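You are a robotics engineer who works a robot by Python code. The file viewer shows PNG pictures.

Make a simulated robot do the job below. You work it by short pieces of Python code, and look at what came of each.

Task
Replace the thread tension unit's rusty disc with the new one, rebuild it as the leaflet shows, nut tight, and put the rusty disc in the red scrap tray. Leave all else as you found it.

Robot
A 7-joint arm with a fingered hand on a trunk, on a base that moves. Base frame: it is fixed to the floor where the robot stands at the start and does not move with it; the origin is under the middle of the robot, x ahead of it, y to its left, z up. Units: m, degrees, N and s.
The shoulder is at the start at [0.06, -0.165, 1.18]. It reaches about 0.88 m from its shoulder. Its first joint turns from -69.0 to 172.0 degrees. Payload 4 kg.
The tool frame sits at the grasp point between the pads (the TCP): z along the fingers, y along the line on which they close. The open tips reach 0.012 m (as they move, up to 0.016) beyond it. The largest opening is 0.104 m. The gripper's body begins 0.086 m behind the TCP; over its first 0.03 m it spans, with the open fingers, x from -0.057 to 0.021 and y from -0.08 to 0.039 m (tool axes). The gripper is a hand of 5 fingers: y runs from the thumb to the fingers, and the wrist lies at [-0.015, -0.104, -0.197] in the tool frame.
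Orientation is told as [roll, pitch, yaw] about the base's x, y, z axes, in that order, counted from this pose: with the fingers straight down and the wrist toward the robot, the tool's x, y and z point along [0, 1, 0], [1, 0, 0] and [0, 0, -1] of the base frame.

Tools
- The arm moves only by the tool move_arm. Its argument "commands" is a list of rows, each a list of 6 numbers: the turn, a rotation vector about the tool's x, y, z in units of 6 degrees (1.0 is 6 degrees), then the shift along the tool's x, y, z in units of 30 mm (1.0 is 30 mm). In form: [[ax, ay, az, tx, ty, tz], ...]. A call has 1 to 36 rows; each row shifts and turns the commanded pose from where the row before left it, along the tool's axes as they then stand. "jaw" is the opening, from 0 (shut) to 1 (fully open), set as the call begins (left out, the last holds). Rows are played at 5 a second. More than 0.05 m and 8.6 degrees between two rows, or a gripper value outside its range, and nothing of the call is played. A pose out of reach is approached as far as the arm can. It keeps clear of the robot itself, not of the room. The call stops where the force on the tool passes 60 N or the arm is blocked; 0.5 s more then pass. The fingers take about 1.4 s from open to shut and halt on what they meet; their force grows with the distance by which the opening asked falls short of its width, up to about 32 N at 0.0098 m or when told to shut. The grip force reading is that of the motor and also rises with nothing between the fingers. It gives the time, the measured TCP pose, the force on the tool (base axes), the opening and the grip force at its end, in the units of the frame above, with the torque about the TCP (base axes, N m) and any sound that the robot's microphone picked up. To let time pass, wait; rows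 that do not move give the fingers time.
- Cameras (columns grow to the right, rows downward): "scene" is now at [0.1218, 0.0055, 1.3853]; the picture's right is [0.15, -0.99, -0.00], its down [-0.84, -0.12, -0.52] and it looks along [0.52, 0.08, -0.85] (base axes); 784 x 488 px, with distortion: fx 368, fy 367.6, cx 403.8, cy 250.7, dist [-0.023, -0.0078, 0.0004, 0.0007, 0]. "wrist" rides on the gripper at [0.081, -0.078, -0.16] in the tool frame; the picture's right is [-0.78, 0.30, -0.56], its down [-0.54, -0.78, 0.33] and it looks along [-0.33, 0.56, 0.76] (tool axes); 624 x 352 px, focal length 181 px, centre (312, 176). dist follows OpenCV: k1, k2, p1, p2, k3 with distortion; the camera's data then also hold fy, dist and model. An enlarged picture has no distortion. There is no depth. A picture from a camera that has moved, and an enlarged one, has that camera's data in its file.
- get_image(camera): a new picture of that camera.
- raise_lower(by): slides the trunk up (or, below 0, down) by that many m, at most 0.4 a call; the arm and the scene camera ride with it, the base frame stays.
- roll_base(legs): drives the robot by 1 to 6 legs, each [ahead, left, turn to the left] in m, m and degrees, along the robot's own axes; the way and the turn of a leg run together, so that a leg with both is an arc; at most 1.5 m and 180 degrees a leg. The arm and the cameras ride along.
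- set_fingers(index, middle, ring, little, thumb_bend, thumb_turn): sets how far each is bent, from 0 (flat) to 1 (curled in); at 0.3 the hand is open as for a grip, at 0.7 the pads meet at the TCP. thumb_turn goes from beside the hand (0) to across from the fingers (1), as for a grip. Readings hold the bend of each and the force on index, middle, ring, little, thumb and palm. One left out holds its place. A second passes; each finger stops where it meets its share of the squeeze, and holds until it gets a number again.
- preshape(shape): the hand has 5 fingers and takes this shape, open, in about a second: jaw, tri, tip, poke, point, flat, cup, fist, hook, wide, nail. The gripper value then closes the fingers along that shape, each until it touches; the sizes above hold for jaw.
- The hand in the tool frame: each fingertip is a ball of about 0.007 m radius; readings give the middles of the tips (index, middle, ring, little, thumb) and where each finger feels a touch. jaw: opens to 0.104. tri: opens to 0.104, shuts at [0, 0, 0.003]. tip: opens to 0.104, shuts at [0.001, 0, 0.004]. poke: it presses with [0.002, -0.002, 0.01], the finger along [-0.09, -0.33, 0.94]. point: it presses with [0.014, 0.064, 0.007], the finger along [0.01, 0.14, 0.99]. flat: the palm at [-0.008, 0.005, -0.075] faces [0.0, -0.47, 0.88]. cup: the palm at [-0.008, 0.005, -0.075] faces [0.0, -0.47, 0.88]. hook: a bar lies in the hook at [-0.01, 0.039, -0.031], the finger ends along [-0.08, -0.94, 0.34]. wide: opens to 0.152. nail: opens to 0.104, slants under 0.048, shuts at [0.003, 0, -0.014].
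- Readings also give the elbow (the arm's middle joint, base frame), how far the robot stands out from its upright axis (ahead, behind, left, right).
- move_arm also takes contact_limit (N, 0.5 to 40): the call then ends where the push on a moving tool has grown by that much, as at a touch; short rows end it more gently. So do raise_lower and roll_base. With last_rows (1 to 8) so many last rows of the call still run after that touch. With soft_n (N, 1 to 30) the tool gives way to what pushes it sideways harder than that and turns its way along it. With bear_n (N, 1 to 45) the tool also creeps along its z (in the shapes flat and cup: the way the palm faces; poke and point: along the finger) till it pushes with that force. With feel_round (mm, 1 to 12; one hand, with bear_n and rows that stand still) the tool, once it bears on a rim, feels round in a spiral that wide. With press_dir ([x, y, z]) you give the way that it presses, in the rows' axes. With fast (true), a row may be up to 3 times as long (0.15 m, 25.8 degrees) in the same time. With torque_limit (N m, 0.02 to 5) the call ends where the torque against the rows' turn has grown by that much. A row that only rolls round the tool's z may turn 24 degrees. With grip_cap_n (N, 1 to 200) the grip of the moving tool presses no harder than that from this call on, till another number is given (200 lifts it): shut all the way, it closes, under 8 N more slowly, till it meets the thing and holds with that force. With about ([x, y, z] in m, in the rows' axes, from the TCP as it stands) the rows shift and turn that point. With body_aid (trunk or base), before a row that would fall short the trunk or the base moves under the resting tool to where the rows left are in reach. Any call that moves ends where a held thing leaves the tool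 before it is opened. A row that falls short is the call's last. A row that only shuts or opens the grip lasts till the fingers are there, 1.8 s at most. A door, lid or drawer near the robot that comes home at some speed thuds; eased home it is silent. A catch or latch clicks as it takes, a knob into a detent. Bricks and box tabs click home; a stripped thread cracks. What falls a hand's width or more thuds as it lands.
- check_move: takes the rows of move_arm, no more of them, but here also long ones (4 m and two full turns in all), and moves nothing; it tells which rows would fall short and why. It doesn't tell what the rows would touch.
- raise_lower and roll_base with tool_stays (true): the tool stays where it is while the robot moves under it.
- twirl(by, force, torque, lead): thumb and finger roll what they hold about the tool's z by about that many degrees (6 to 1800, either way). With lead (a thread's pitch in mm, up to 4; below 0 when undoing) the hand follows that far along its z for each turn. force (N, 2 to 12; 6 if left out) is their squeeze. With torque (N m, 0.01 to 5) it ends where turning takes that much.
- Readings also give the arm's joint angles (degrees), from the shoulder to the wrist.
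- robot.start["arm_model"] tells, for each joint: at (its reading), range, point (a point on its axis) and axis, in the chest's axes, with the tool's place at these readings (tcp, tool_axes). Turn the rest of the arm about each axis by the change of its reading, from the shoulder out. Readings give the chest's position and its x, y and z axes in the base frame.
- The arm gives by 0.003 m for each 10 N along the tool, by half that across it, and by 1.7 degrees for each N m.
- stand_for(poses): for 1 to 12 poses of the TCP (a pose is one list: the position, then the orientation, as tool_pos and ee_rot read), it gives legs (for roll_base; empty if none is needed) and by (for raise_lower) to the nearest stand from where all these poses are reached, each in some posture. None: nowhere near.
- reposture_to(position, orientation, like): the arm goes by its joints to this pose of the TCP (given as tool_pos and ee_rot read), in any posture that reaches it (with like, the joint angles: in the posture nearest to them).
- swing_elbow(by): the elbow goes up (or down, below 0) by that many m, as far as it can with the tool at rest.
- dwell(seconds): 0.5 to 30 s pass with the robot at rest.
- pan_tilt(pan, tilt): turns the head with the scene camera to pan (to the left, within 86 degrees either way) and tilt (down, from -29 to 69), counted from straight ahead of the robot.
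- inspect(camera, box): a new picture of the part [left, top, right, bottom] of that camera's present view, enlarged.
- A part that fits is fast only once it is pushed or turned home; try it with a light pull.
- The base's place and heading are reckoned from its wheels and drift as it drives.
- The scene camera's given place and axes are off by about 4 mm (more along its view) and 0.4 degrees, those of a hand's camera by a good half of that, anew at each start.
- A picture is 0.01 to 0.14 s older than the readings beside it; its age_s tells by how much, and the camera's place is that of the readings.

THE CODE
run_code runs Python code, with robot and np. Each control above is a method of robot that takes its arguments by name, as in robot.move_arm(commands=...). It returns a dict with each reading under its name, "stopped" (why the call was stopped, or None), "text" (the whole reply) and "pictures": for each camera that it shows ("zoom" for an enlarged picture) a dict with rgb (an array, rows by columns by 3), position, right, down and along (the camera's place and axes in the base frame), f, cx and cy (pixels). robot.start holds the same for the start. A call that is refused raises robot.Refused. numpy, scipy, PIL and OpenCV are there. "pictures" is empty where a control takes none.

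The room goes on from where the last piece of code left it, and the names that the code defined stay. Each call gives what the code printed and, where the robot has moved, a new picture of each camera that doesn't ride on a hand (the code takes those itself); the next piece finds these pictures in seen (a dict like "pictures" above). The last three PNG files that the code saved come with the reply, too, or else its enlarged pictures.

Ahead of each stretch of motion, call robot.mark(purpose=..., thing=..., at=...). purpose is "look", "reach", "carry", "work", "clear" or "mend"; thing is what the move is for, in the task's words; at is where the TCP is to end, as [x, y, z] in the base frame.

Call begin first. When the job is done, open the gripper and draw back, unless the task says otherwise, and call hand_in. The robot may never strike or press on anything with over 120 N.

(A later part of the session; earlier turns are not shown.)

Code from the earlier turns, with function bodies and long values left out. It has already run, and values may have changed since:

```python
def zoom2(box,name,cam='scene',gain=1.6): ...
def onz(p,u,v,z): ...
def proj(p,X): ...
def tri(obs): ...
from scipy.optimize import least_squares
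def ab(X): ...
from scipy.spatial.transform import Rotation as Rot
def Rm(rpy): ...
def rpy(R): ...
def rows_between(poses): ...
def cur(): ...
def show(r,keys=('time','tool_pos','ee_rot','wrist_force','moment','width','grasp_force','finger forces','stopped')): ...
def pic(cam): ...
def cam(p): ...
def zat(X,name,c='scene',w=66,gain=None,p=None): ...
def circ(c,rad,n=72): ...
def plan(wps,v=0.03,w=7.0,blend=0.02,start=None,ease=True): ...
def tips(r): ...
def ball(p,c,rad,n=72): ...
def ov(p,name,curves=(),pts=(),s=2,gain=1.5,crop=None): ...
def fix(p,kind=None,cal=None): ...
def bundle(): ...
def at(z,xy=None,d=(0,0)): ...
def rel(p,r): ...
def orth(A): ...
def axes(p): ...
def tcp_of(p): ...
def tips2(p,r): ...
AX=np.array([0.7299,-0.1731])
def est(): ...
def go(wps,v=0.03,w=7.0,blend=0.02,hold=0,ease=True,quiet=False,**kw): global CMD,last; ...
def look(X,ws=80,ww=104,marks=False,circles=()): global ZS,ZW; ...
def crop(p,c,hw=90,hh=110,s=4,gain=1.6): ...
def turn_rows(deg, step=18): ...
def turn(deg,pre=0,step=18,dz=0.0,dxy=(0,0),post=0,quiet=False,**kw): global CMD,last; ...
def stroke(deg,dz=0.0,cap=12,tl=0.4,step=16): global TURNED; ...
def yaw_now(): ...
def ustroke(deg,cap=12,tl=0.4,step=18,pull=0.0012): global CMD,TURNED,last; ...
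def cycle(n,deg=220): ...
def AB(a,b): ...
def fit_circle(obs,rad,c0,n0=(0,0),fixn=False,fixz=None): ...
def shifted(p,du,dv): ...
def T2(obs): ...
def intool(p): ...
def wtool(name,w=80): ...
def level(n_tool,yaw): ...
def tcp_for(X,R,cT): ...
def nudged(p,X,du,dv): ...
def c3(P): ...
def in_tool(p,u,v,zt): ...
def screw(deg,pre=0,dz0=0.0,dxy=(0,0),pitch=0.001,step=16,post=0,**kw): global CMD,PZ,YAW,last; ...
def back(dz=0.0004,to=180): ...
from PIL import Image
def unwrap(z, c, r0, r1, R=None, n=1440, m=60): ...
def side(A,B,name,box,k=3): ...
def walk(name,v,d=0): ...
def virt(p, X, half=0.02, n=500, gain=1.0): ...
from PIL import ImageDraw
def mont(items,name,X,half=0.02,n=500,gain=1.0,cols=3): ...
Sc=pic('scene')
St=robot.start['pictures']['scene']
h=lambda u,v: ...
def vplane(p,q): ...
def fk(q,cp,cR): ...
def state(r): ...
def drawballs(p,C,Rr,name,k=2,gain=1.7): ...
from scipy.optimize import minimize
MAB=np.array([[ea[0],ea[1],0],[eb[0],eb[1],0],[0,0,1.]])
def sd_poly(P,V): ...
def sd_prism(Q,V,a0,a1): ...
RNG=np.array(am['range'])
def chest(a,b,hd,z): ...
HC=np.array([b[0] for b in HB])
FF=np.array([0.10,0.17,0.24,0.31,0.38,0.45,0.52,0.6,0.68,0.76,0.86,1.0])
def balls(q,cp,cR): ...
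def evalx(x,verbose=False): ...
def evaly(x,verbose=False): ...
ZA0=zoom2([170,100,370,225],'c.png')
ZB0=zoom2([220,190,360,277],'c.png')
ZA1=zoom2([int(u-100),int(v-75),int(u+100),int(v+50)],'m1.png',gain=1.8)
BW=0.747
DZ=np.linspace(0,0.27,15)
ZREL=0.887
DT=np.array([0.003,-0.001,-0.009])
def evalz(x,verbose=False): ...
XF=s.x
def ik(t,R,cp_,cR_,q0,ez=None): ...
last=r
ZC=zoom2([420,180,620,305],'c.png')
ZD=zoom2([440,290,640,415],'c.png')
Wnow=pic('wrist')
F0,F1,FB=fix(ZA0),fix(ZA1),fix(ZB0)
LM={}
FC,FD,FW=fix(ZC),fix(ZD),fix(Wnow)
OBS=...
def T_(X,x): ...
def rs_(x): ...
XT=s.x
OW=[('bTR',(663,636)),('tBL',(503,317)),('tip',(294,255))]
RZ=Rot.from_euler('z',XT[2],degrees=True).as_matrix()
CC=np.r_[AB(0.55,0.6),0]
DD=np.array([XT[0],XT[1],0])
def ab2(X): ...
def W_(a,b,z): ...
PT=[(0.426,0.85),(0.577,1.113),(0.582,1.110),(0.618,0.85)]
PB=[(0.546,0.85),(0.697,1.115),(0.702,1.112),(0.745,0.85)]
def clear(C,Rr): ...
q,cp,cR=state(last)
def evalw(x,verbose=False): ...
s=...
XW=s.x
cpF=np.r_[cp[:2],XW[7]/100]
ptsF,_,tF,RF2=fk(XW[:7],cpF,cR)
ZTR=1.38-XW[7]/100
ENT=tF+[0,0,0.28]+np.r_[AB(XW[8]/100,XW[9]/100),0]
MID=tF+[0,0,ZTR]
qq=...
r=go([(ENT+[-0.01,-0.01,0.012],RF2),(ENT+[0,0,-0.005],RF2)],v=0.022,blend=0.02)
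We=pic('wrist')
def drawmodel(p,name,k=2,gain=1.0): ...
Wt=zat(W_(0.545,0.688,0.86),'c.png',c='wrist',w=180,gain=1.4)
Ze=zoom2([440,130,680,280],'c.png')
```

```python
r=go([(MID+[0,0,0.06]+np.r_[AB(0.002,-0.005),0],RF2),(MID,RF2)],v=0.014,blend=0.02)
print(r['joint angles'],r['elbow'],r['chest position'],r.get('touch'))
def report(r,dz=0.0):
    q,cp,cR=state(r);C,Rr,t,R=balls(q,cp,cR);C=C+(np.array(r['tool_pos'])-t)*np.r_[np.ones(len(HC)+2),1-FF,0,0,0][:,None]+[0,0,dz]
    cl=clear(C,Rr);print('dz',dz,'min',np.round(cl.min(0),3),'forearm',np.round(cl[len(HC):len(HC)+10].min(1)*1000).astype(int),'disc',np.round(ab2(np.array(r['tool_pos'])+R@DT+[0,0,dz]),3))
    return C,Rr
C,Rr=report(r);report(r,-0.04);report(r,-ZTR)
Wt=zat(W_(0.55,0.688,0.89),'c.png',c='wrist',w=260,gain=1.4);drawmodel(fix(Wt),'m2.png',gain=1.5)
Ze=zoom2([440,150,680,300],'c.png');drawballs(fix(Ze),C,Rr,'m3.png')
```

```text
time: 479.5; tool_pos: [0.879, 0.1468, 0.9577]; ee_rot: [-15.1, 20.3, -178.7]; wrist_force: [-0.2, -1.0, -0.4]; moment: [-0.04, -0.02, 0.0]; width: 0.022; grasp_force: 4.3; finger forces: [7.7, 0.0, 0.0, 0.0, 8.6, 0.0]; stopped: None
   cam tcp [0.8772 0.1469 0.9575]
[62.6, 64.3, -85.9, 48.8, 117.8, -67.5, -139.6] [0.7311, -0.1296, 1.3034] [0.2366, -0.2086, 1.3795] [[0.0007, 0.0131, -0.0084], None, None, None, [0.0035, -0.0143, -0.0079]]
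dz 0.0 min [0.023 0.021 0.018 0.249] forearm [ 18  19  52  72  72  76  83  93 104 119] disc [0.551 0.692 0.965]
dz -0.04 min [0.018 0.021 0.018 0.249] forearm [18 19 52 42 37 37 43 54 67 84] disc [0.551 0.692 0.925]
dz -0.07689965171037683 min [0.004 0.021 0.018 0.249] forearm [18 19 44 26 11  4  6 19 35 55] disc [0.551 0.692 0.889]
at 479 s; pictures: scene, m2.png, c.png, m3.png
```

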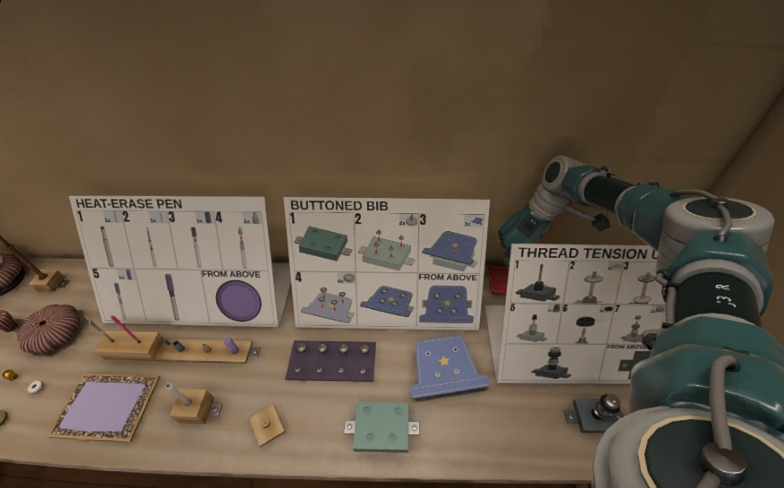

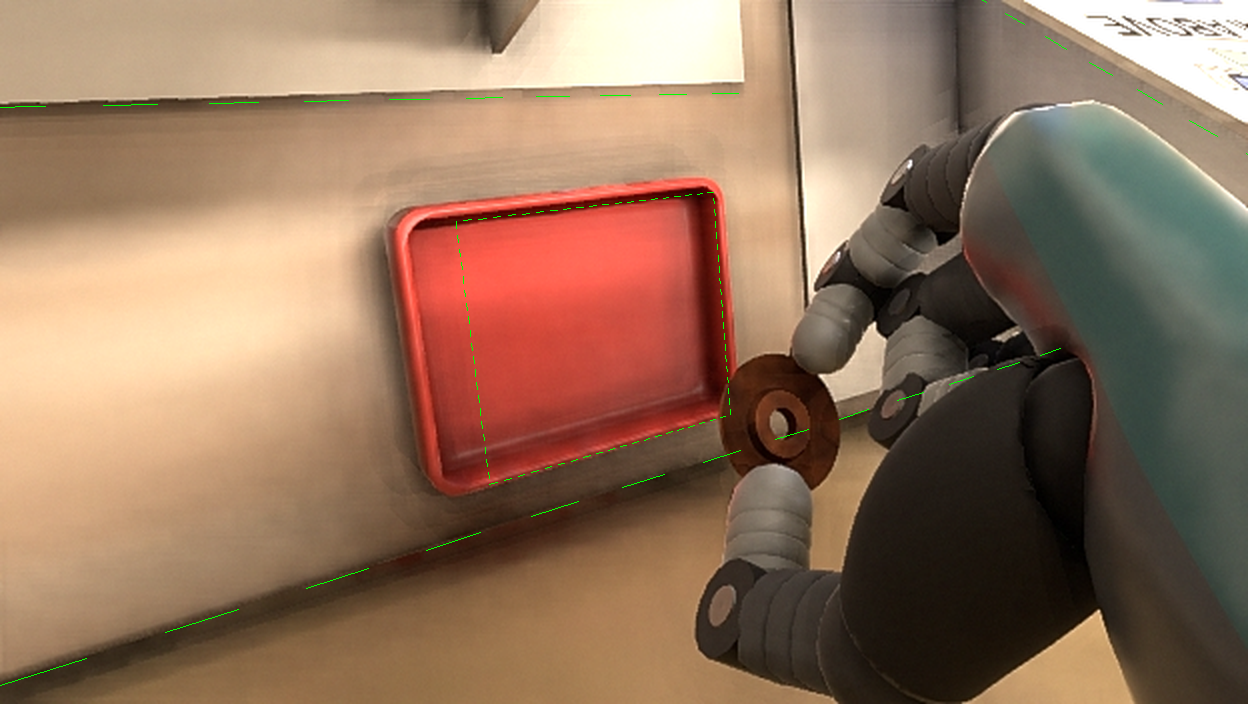

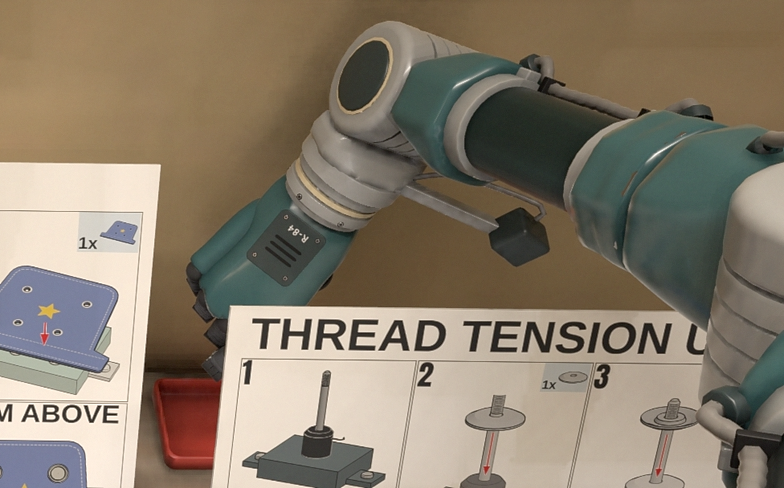

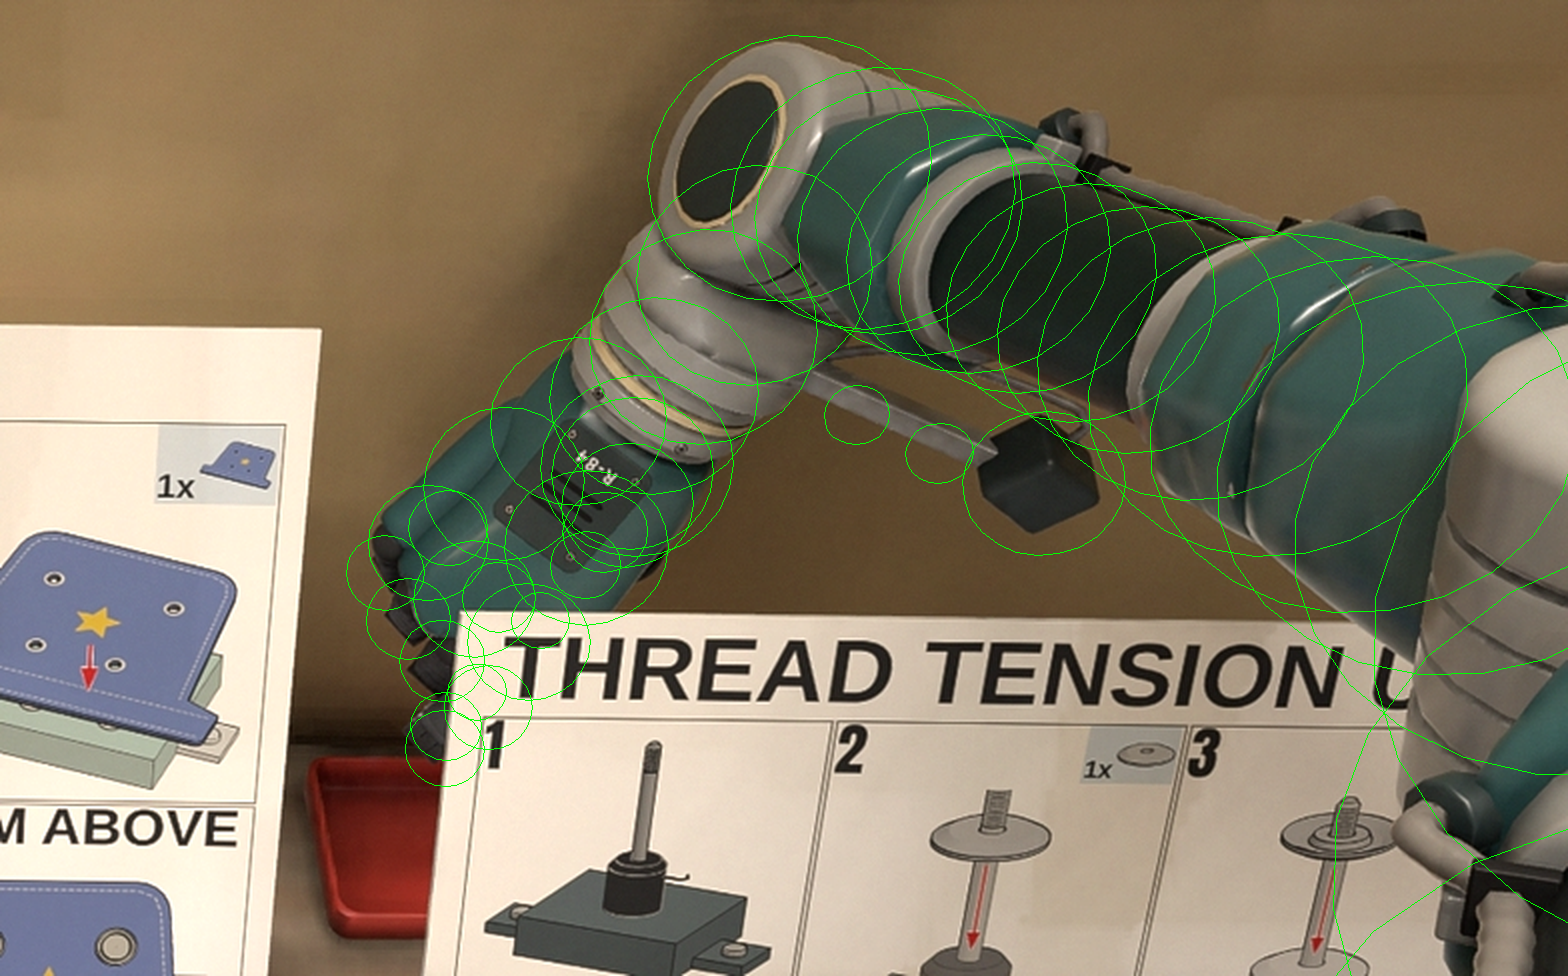

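```python
r=robot.swing_elbow(by=0.036);last=r;show(r);print(r['joint angles'],r['elbow'],r['chest position'],r.get('touch'))
report(r);report(r,-0.07);report(r,-0.078)
```

```text
time: 480.7; tool_pos: [0.8781, 0.1488, 0.9583]; ee_rot: [-15.2, 20.4, -178.7]; wrist_force: [0.5, 0.1, -0.3]; moment: [-0.02, -0.01, 0.0]; width: 0.022; grasp_force: 5.1; finger forces: [7.9, 0.1, 0.0, 0.0, 8.7, 0.0]; stopped: None
[81.1, 62.9, -120.5, 49.6, 138.2, -61.0, -145.0] [0.7325, -0.1104, 1.3356] [0.2362, -0.2083, 1.3735] [[0.001, 0.0127, -0.0081], None, None, None, [0.0038, -0.016, -0.0079]]
dz 0.0 min [0.025 0.019 0.016 0.257] forearm [ 19  16  50  71  81  88  96 107 118 134] disc [0.549 0.693 0.966]
dz -0.07 min [0.015 0.019 0.016 0.257] forearm [19 16 48 33 24 22 26 38 51 70] disc [0.549 0.693 0.896]
dz -0.078 min [0.014 0.019 0.016 0.257] forearm [19 16 47 31 19 15 18 30 44 63] disc [0.549 0.693 0.888]
at 481 s; pictures: scene
```

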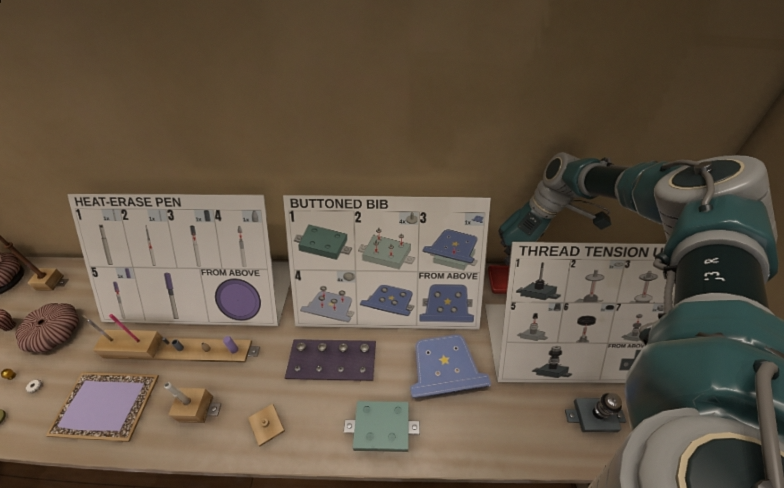

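```python
r=robot.raise_lower(by=-0.081,contact_limit=6);last=r;show(r);print(r['joint angles'],r['elbow'],r['chest position'],r.get('touch'));CMD=None
C,Rr=report(r);print('lowest',(C[:,2]-Rr).min())
Wt=zat(W_(0.55,0.688,0.875),'c.png',c='wrist',w=220,gain=1.4);drawmodel(fix(Wt),'m2.png',gain=1.5)
Ze=zoom2([450,160,650,285],'m3.png',gain=1.8)
```

```text
time: 486.2; tool_pos: [0.8781, 0.148, 0.8766]; ee_rot: [-15.1, 20.3, -178.7]; wrist_force: [-0.1, 0.5, -0.7]; moment: [-0.01, 0.03, 0.0]; width: 0.022; grasp_force: 5.0; finger forces: [7.9, 0.0, 0.0, 0.0, 8.7, 0.0]; stopped: None
[79.9, 62.5, -119.7, 48.6, 138.5, -61.0, -145.6] [0.7311, -0.1101, 1.2598] [0.2364, -0.2079, 1.2977] [[0.0014, 0.0133, -0.0081], None, None, None, [0.004, -0.0146, -0.0086]]
dz 0.0 min [0.013 0.02  0.017 0.257] forearm [20 17 46 29 17 13 15 27 42 61] disc [0.549 0.692 0.884]
lowest 0.8689226983882326
at 486 s; pictures: scene, c.png, m2.png, m3.png
```

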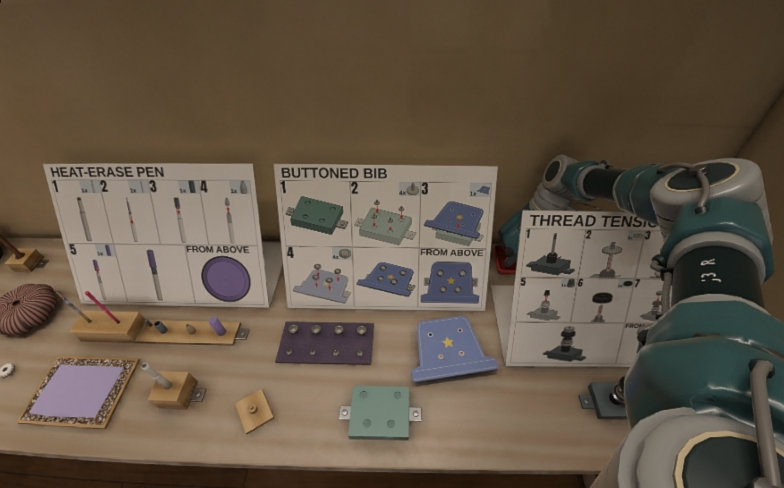

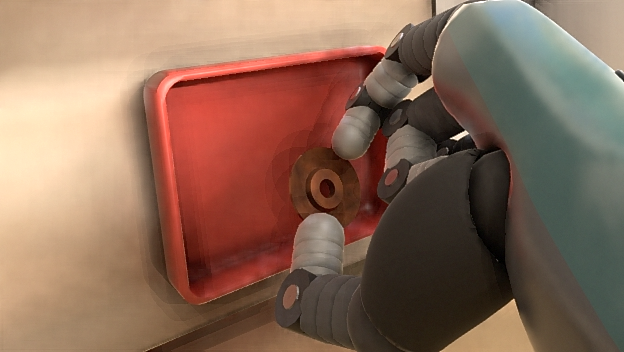

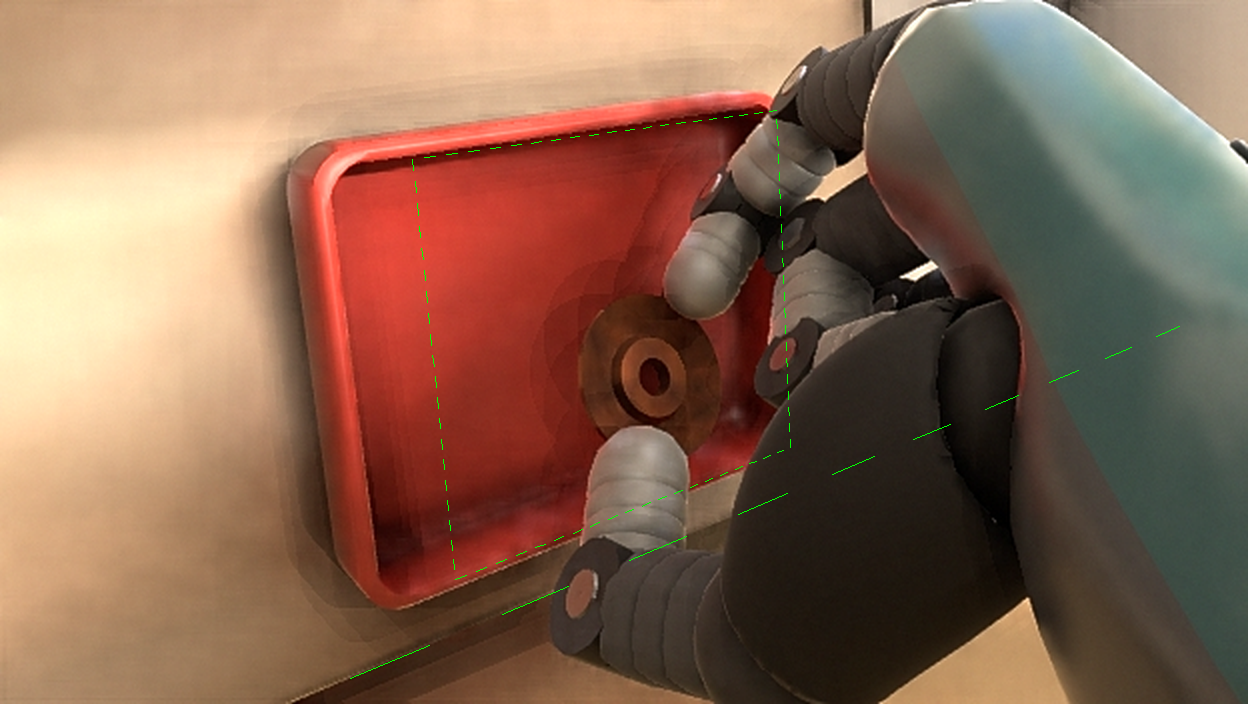

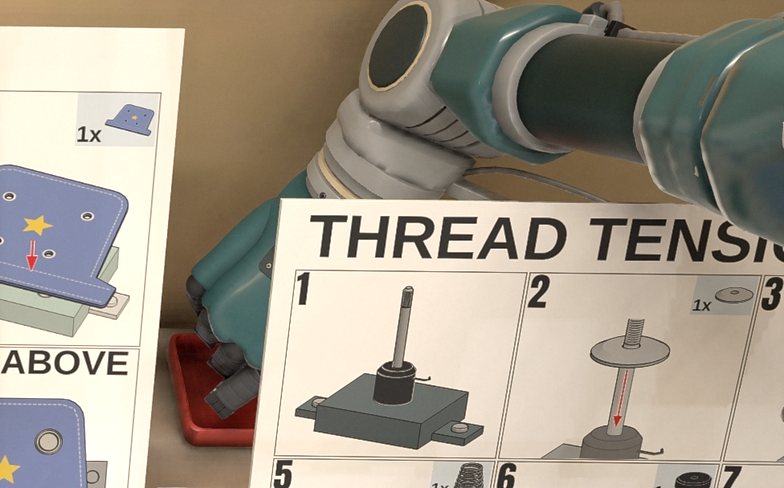

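```python
robot.mark(purpose='clear',thing='rusty disc',at=[float(x) for x in ENT])
r=robot.move_arm(commands=[[0.]*6]*3,jaw=0.035/0.104);last=r;print(r['text'])
Wt=zat(W_(0.55,0.688,0.875),'m2.png',c='wrist',w=220,gain=1.5)
Ze=zoom2([450,160,650,285],'m3.png',gain=1.8)
```

```text
time: 488.1
tool_pos: [0.8782, 0.1477, 0.8764]
ee_rot: [-15.1, 20.3, -178.7]
wrist_force: [-0.7, -0.3, 0.3]
mean force: [0.01, -0.13, -0.23]
moment: [0.01, -0.01, 0.03]
width: 0.0346
grasp_force: 0.0
shape: nail
bend: [0.68, 0.93, 0.95, 0.96, 0.47, 1.0]
finger forces: [0.0, 0.1, 0.1, 0.1, 0.1, 0.0]
fingertips: [[0.0016, 0.025, -0.013], [-0.0094, -0.0041, -0.0477], [-0.0249, -0.0068, -0.0564], [-0.0367, -0.0075, -0.0621], [0.0006, -0.0257, -0.014]]
joint angles: [79.8, 62.5, -119.7, 48.6, 138.5, -61.0, -145.6]
elbow: [0.7311, -0.1101, 1.2598]
joints allow a turn about the tool's z of: [130.0, -70.0]
trunk travel left (down, up): [-0.792, 0.118]
robot x, y, heading: [0.2314, -0.2095, 75.2]
stands out: [0.544, 0.24, 0.24, 0.634]
chest position: [0.2364, -0.208, 1.2977]
chest axes: [[0.2602, 0.9655, -0.0023], [-0.9655, 0.2602, 0.0043], [0.0047, 0.0011, 1.0]]
head pan, tilt: [-27.1, 48.1]
at 488 s; pictures: scene, m2.png, m3.png
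```

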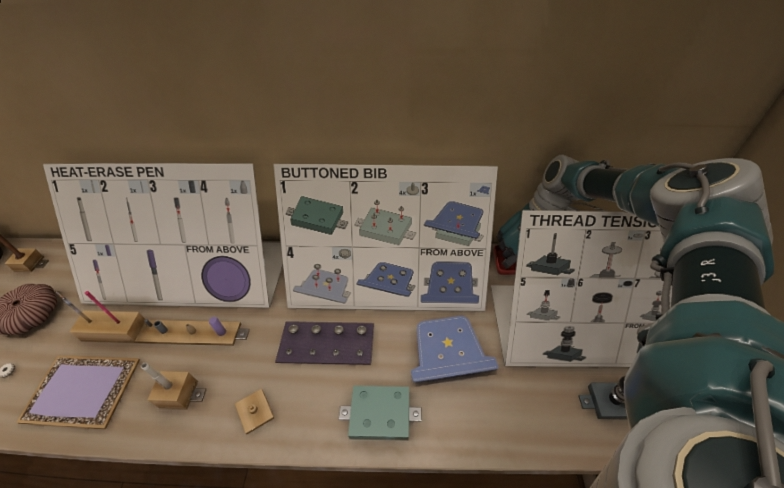

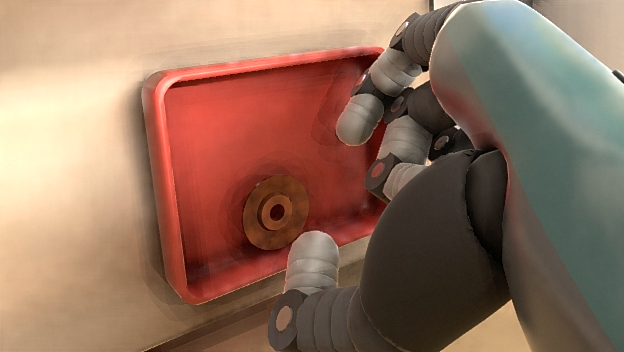

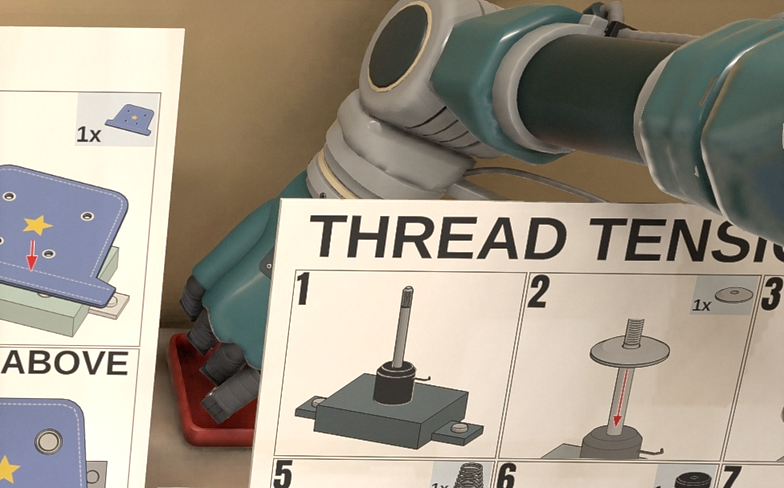

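```python
r=robot.raise_lower(by=0.081);last=r;show(r)
CMD=est()
r=go([(MID+[0,0,0.06]+np.r_[AB(0.003,-0.005),0],RF2),(ENT+[0,0,0.015],RF2)],v=0.02,blend=0.02)
print(r['joint angles'],r['elbow']);report(r)
Wt=zat(W_(0.55,0.688,0.86),'m2.png',c='wrist',w=140,gain=1.4)
if not r['stopped']:
    HOME=W_(0.50,0.42,1.20)
    robot.mark(purpose='clear',thing='red scrap tray',at=[float(x) for x in HOME])
    wps=[(W_(0.54,0.60,1.195),RF2),(HOME,Rm([-8,12,160]))]
    print(robot.check_move(commands=rows_between(plan(wps,0.03,6,0.03)))['text'])
    r=go(wps,v=0.03,w=6,blend=0.03,jaw=1.0)
    print(r['text'])
```

```text
time: 489.7; tool_pos: [0.8777, 0.1484, 0.9572]; ee_rot: [-15.1, 20.3, -178.7]; wrist_force: [-0.4, 0.5, -0.1]; moment: [-0.03, 0.0, 0.0]; width: 0.0346; grasp_force: 0.0; finger forces: [0.1, 0.0, 0.0, 0.0, 0.1, 0.1]; stopped: None
time: 492.6; tool_pos: [0.8709, 0.1293, 1.1765]; ee_rot: [-15.1, 20.3, -178.7]; wrist_force: [0.4, -0.1, -0.6]; moment: [0.0, -0.01, -0.01]; width: 0.0346; grasp_force: 0.0; finger forces: [0.0, 0.0, 0.0, 0.1, 0.0, 0.1]; stopped: None
   cam tcp [0.8712 0.1286 1.1759]
[104.7, 77.3, -106.5, 68.3, 114.5, -85.8, -124.1] [0.7462, -0.1893, 1.4047]
dz 0.0 min [0.082 0.097 0.032 0.197] forearm [ 32  41  72  95 119 143 165 187 206 228] disc [0.556 0.673 1.184]
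every row is in reach
fingertips at the last pose, as now bent (base frame): [[0.629, -0.02, 1.207], [0.651, -0.021, 1.249], [0.657, -0.008, 1.259], [0.66, 0.003, 1.267], [0.676, -0.036, 1.219]]
time: 495.9; tool_pos: [0.6567, -0.0248, 1.2003]; ee_rot: [-8.0, 12.2, 160.3]; wrist_force: [0.3, -0.1, 1.1]; moment: [-0.01, -0.04, -0.01]; width: 0.1037; grasp_force: 0.1; finger forces: [0.1, 0.1, 0.1, 0.0, 0.1, 0.0]; stopped: None
   cam tcp [ 0.6559 -0.0253  1.2002]
time: 495.9
tool_pos: [0.6567, -0.0248, 1.2003]
ee_rot: [-8.0, 12.2, 160.3]
wrist_force: [0.3, -0.1, 1.1]
moment: [-0.01, -0.04, -0.01]
width: 0.1037
grasp_force: 0.1
shape: nail
bend: [0.3, 0.93, 0.95, 0.96, 0.3, 0.97]
finger forces: [0.1, 0.1, 0.1, 0.0, 0.1, 0.0]
fingertips: [[0.0017, 0.0577, 0.0016], [-0.0094, -0.0041, -0.0477], [-0.0249, -0.0068, -0.0564], [-0.0367, -0.0075, -0.0621], [0.0014, -0.0593, 0.0021]]
joint angles: [108.8, 110.4, -96.8, 126.9, 111.7, -86.8, -69.9]
elbow: [0.6926, -0.3708, 1.3497]
joints allow a turn about the tool's z of: [60.0, -70.0]
trunk travel left (down, up): [-0.878, 0.032]
robot x, y, heading: [0.2314, -0.2095, 75.2]
stands out: [0.342, 0.24, 0.24, 0.558]
chest position: [0.235, -0.2105, 1.3813]
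chest axes: [[0.2602, 0.9655, -0.0004], [-0.9655, 0.2602, 0.0039], [0.0039, -0.0006, 1.0]]
head pan, tilt: [-27.1, 48.1]
at 496 s; pictures: scene, m2.png
```

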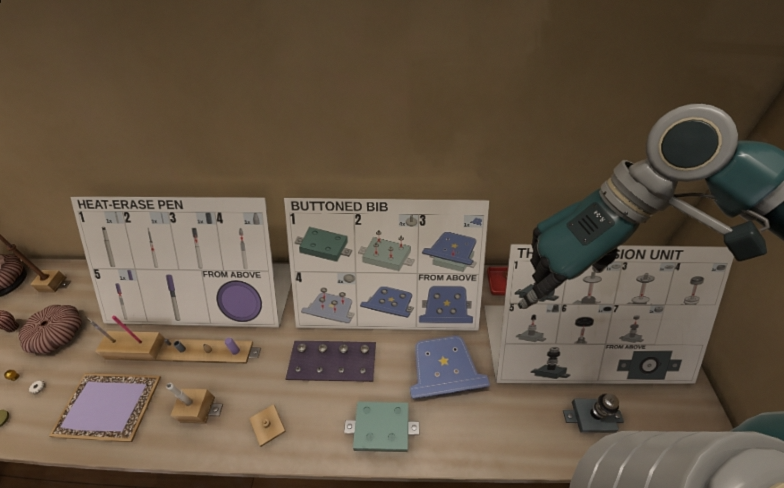

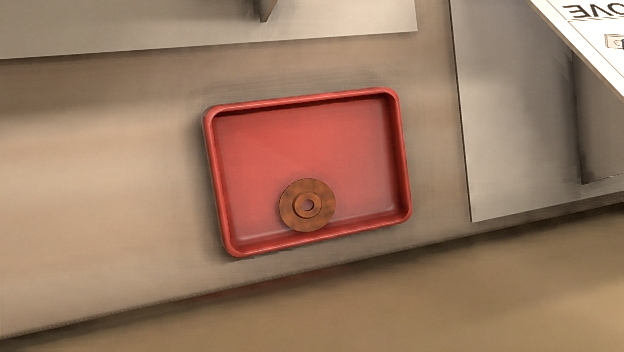

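```python
Su=zat(T_(np.array([AX[0],AX[1],0.90]),XT),'m1.png',w=100,gain=1.9)
Zp=zoom2([225,398,315,454],'c.png',gain=1.8)
Image.fromarray(np.clip(np.array(Zp['rgb'])*1.8,0,255).astype(np.uint8)).save('m2.png')
P0=[onz(St,*h(*q_),0.856) for q_ in [(493,665),(567,678),(544,746),(468,729)]]
A0=np.array([ab(x) for x in P0]);print('start stand',A0.mean(0),[round(np.degrees(np.arctan2(*(A0[(i+1)%4]-A0[i])[1::-1]))%90,1) for i in range(4)])
Wu=zat(T_(np.array([AX[0],AX[1],0.90]),XT),'m3.png',c='wrist',w=110,gain=1.3)
```

```text
start stand [0.0214 0.3401 0.856 ] [np.float64(40.6), np.float64(41.0), np.float64(38.8), np.float64(41.1)]
at 496 s; pictures: c.png, m2.png, m3.png
```

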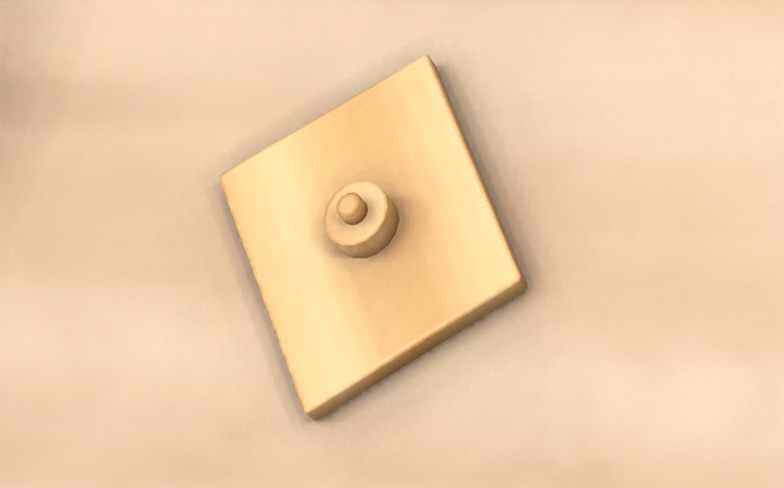

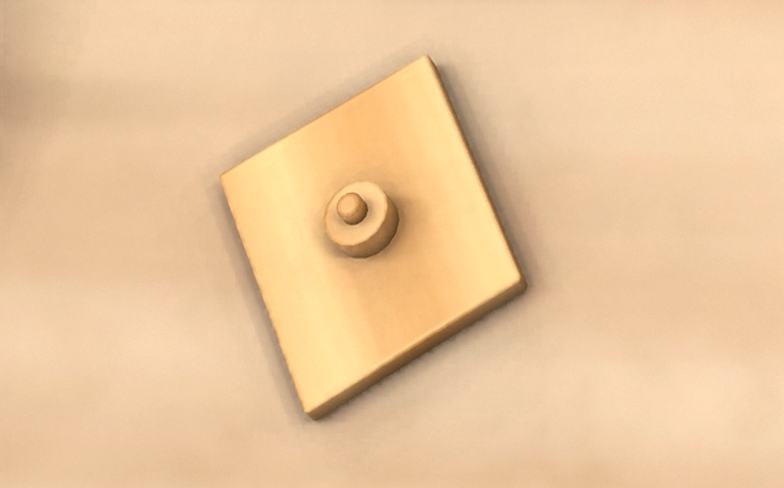

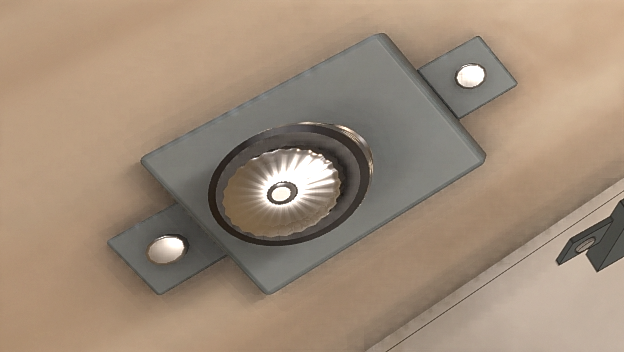

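```python
P1=[onz(fix(Zp),*q_,0.856) for q_ in [(221,177),(429,55),(522,279),(308,411)]]
A1=np.array([ab2(x) for x in P1]);print('now stand',A1.mean(0),[round(float(np.degrees(np.arctan2(*(A1[(i+1)%4]-A1[i])[1::-1]))%90),1) for i in range(4)])
Su=zat(T_(np.array([AX[0],AX[1],0.90]),XT),'m1.png',w=100,gain=1.9)
```

```text
now stand [0.0265 0.3372 0.856 ] [34.2, 34.2, 33.9, 34.6]
at 496 s; pictures: m1.png
```

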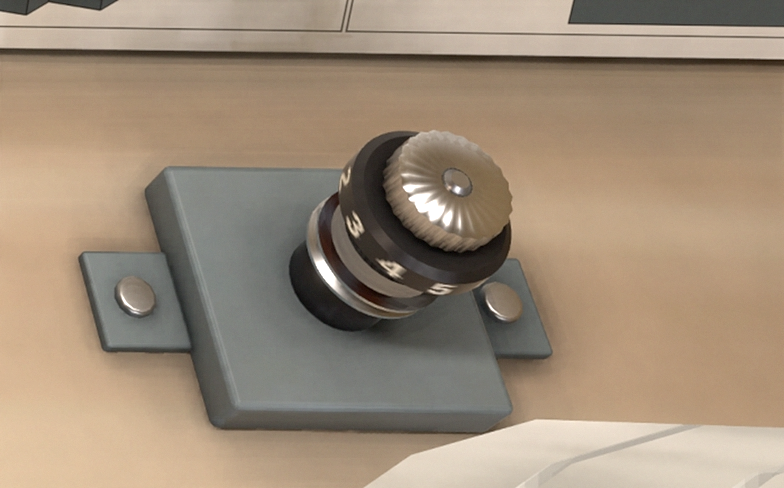

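Request:
hand_in()

```text
Handed in.
```

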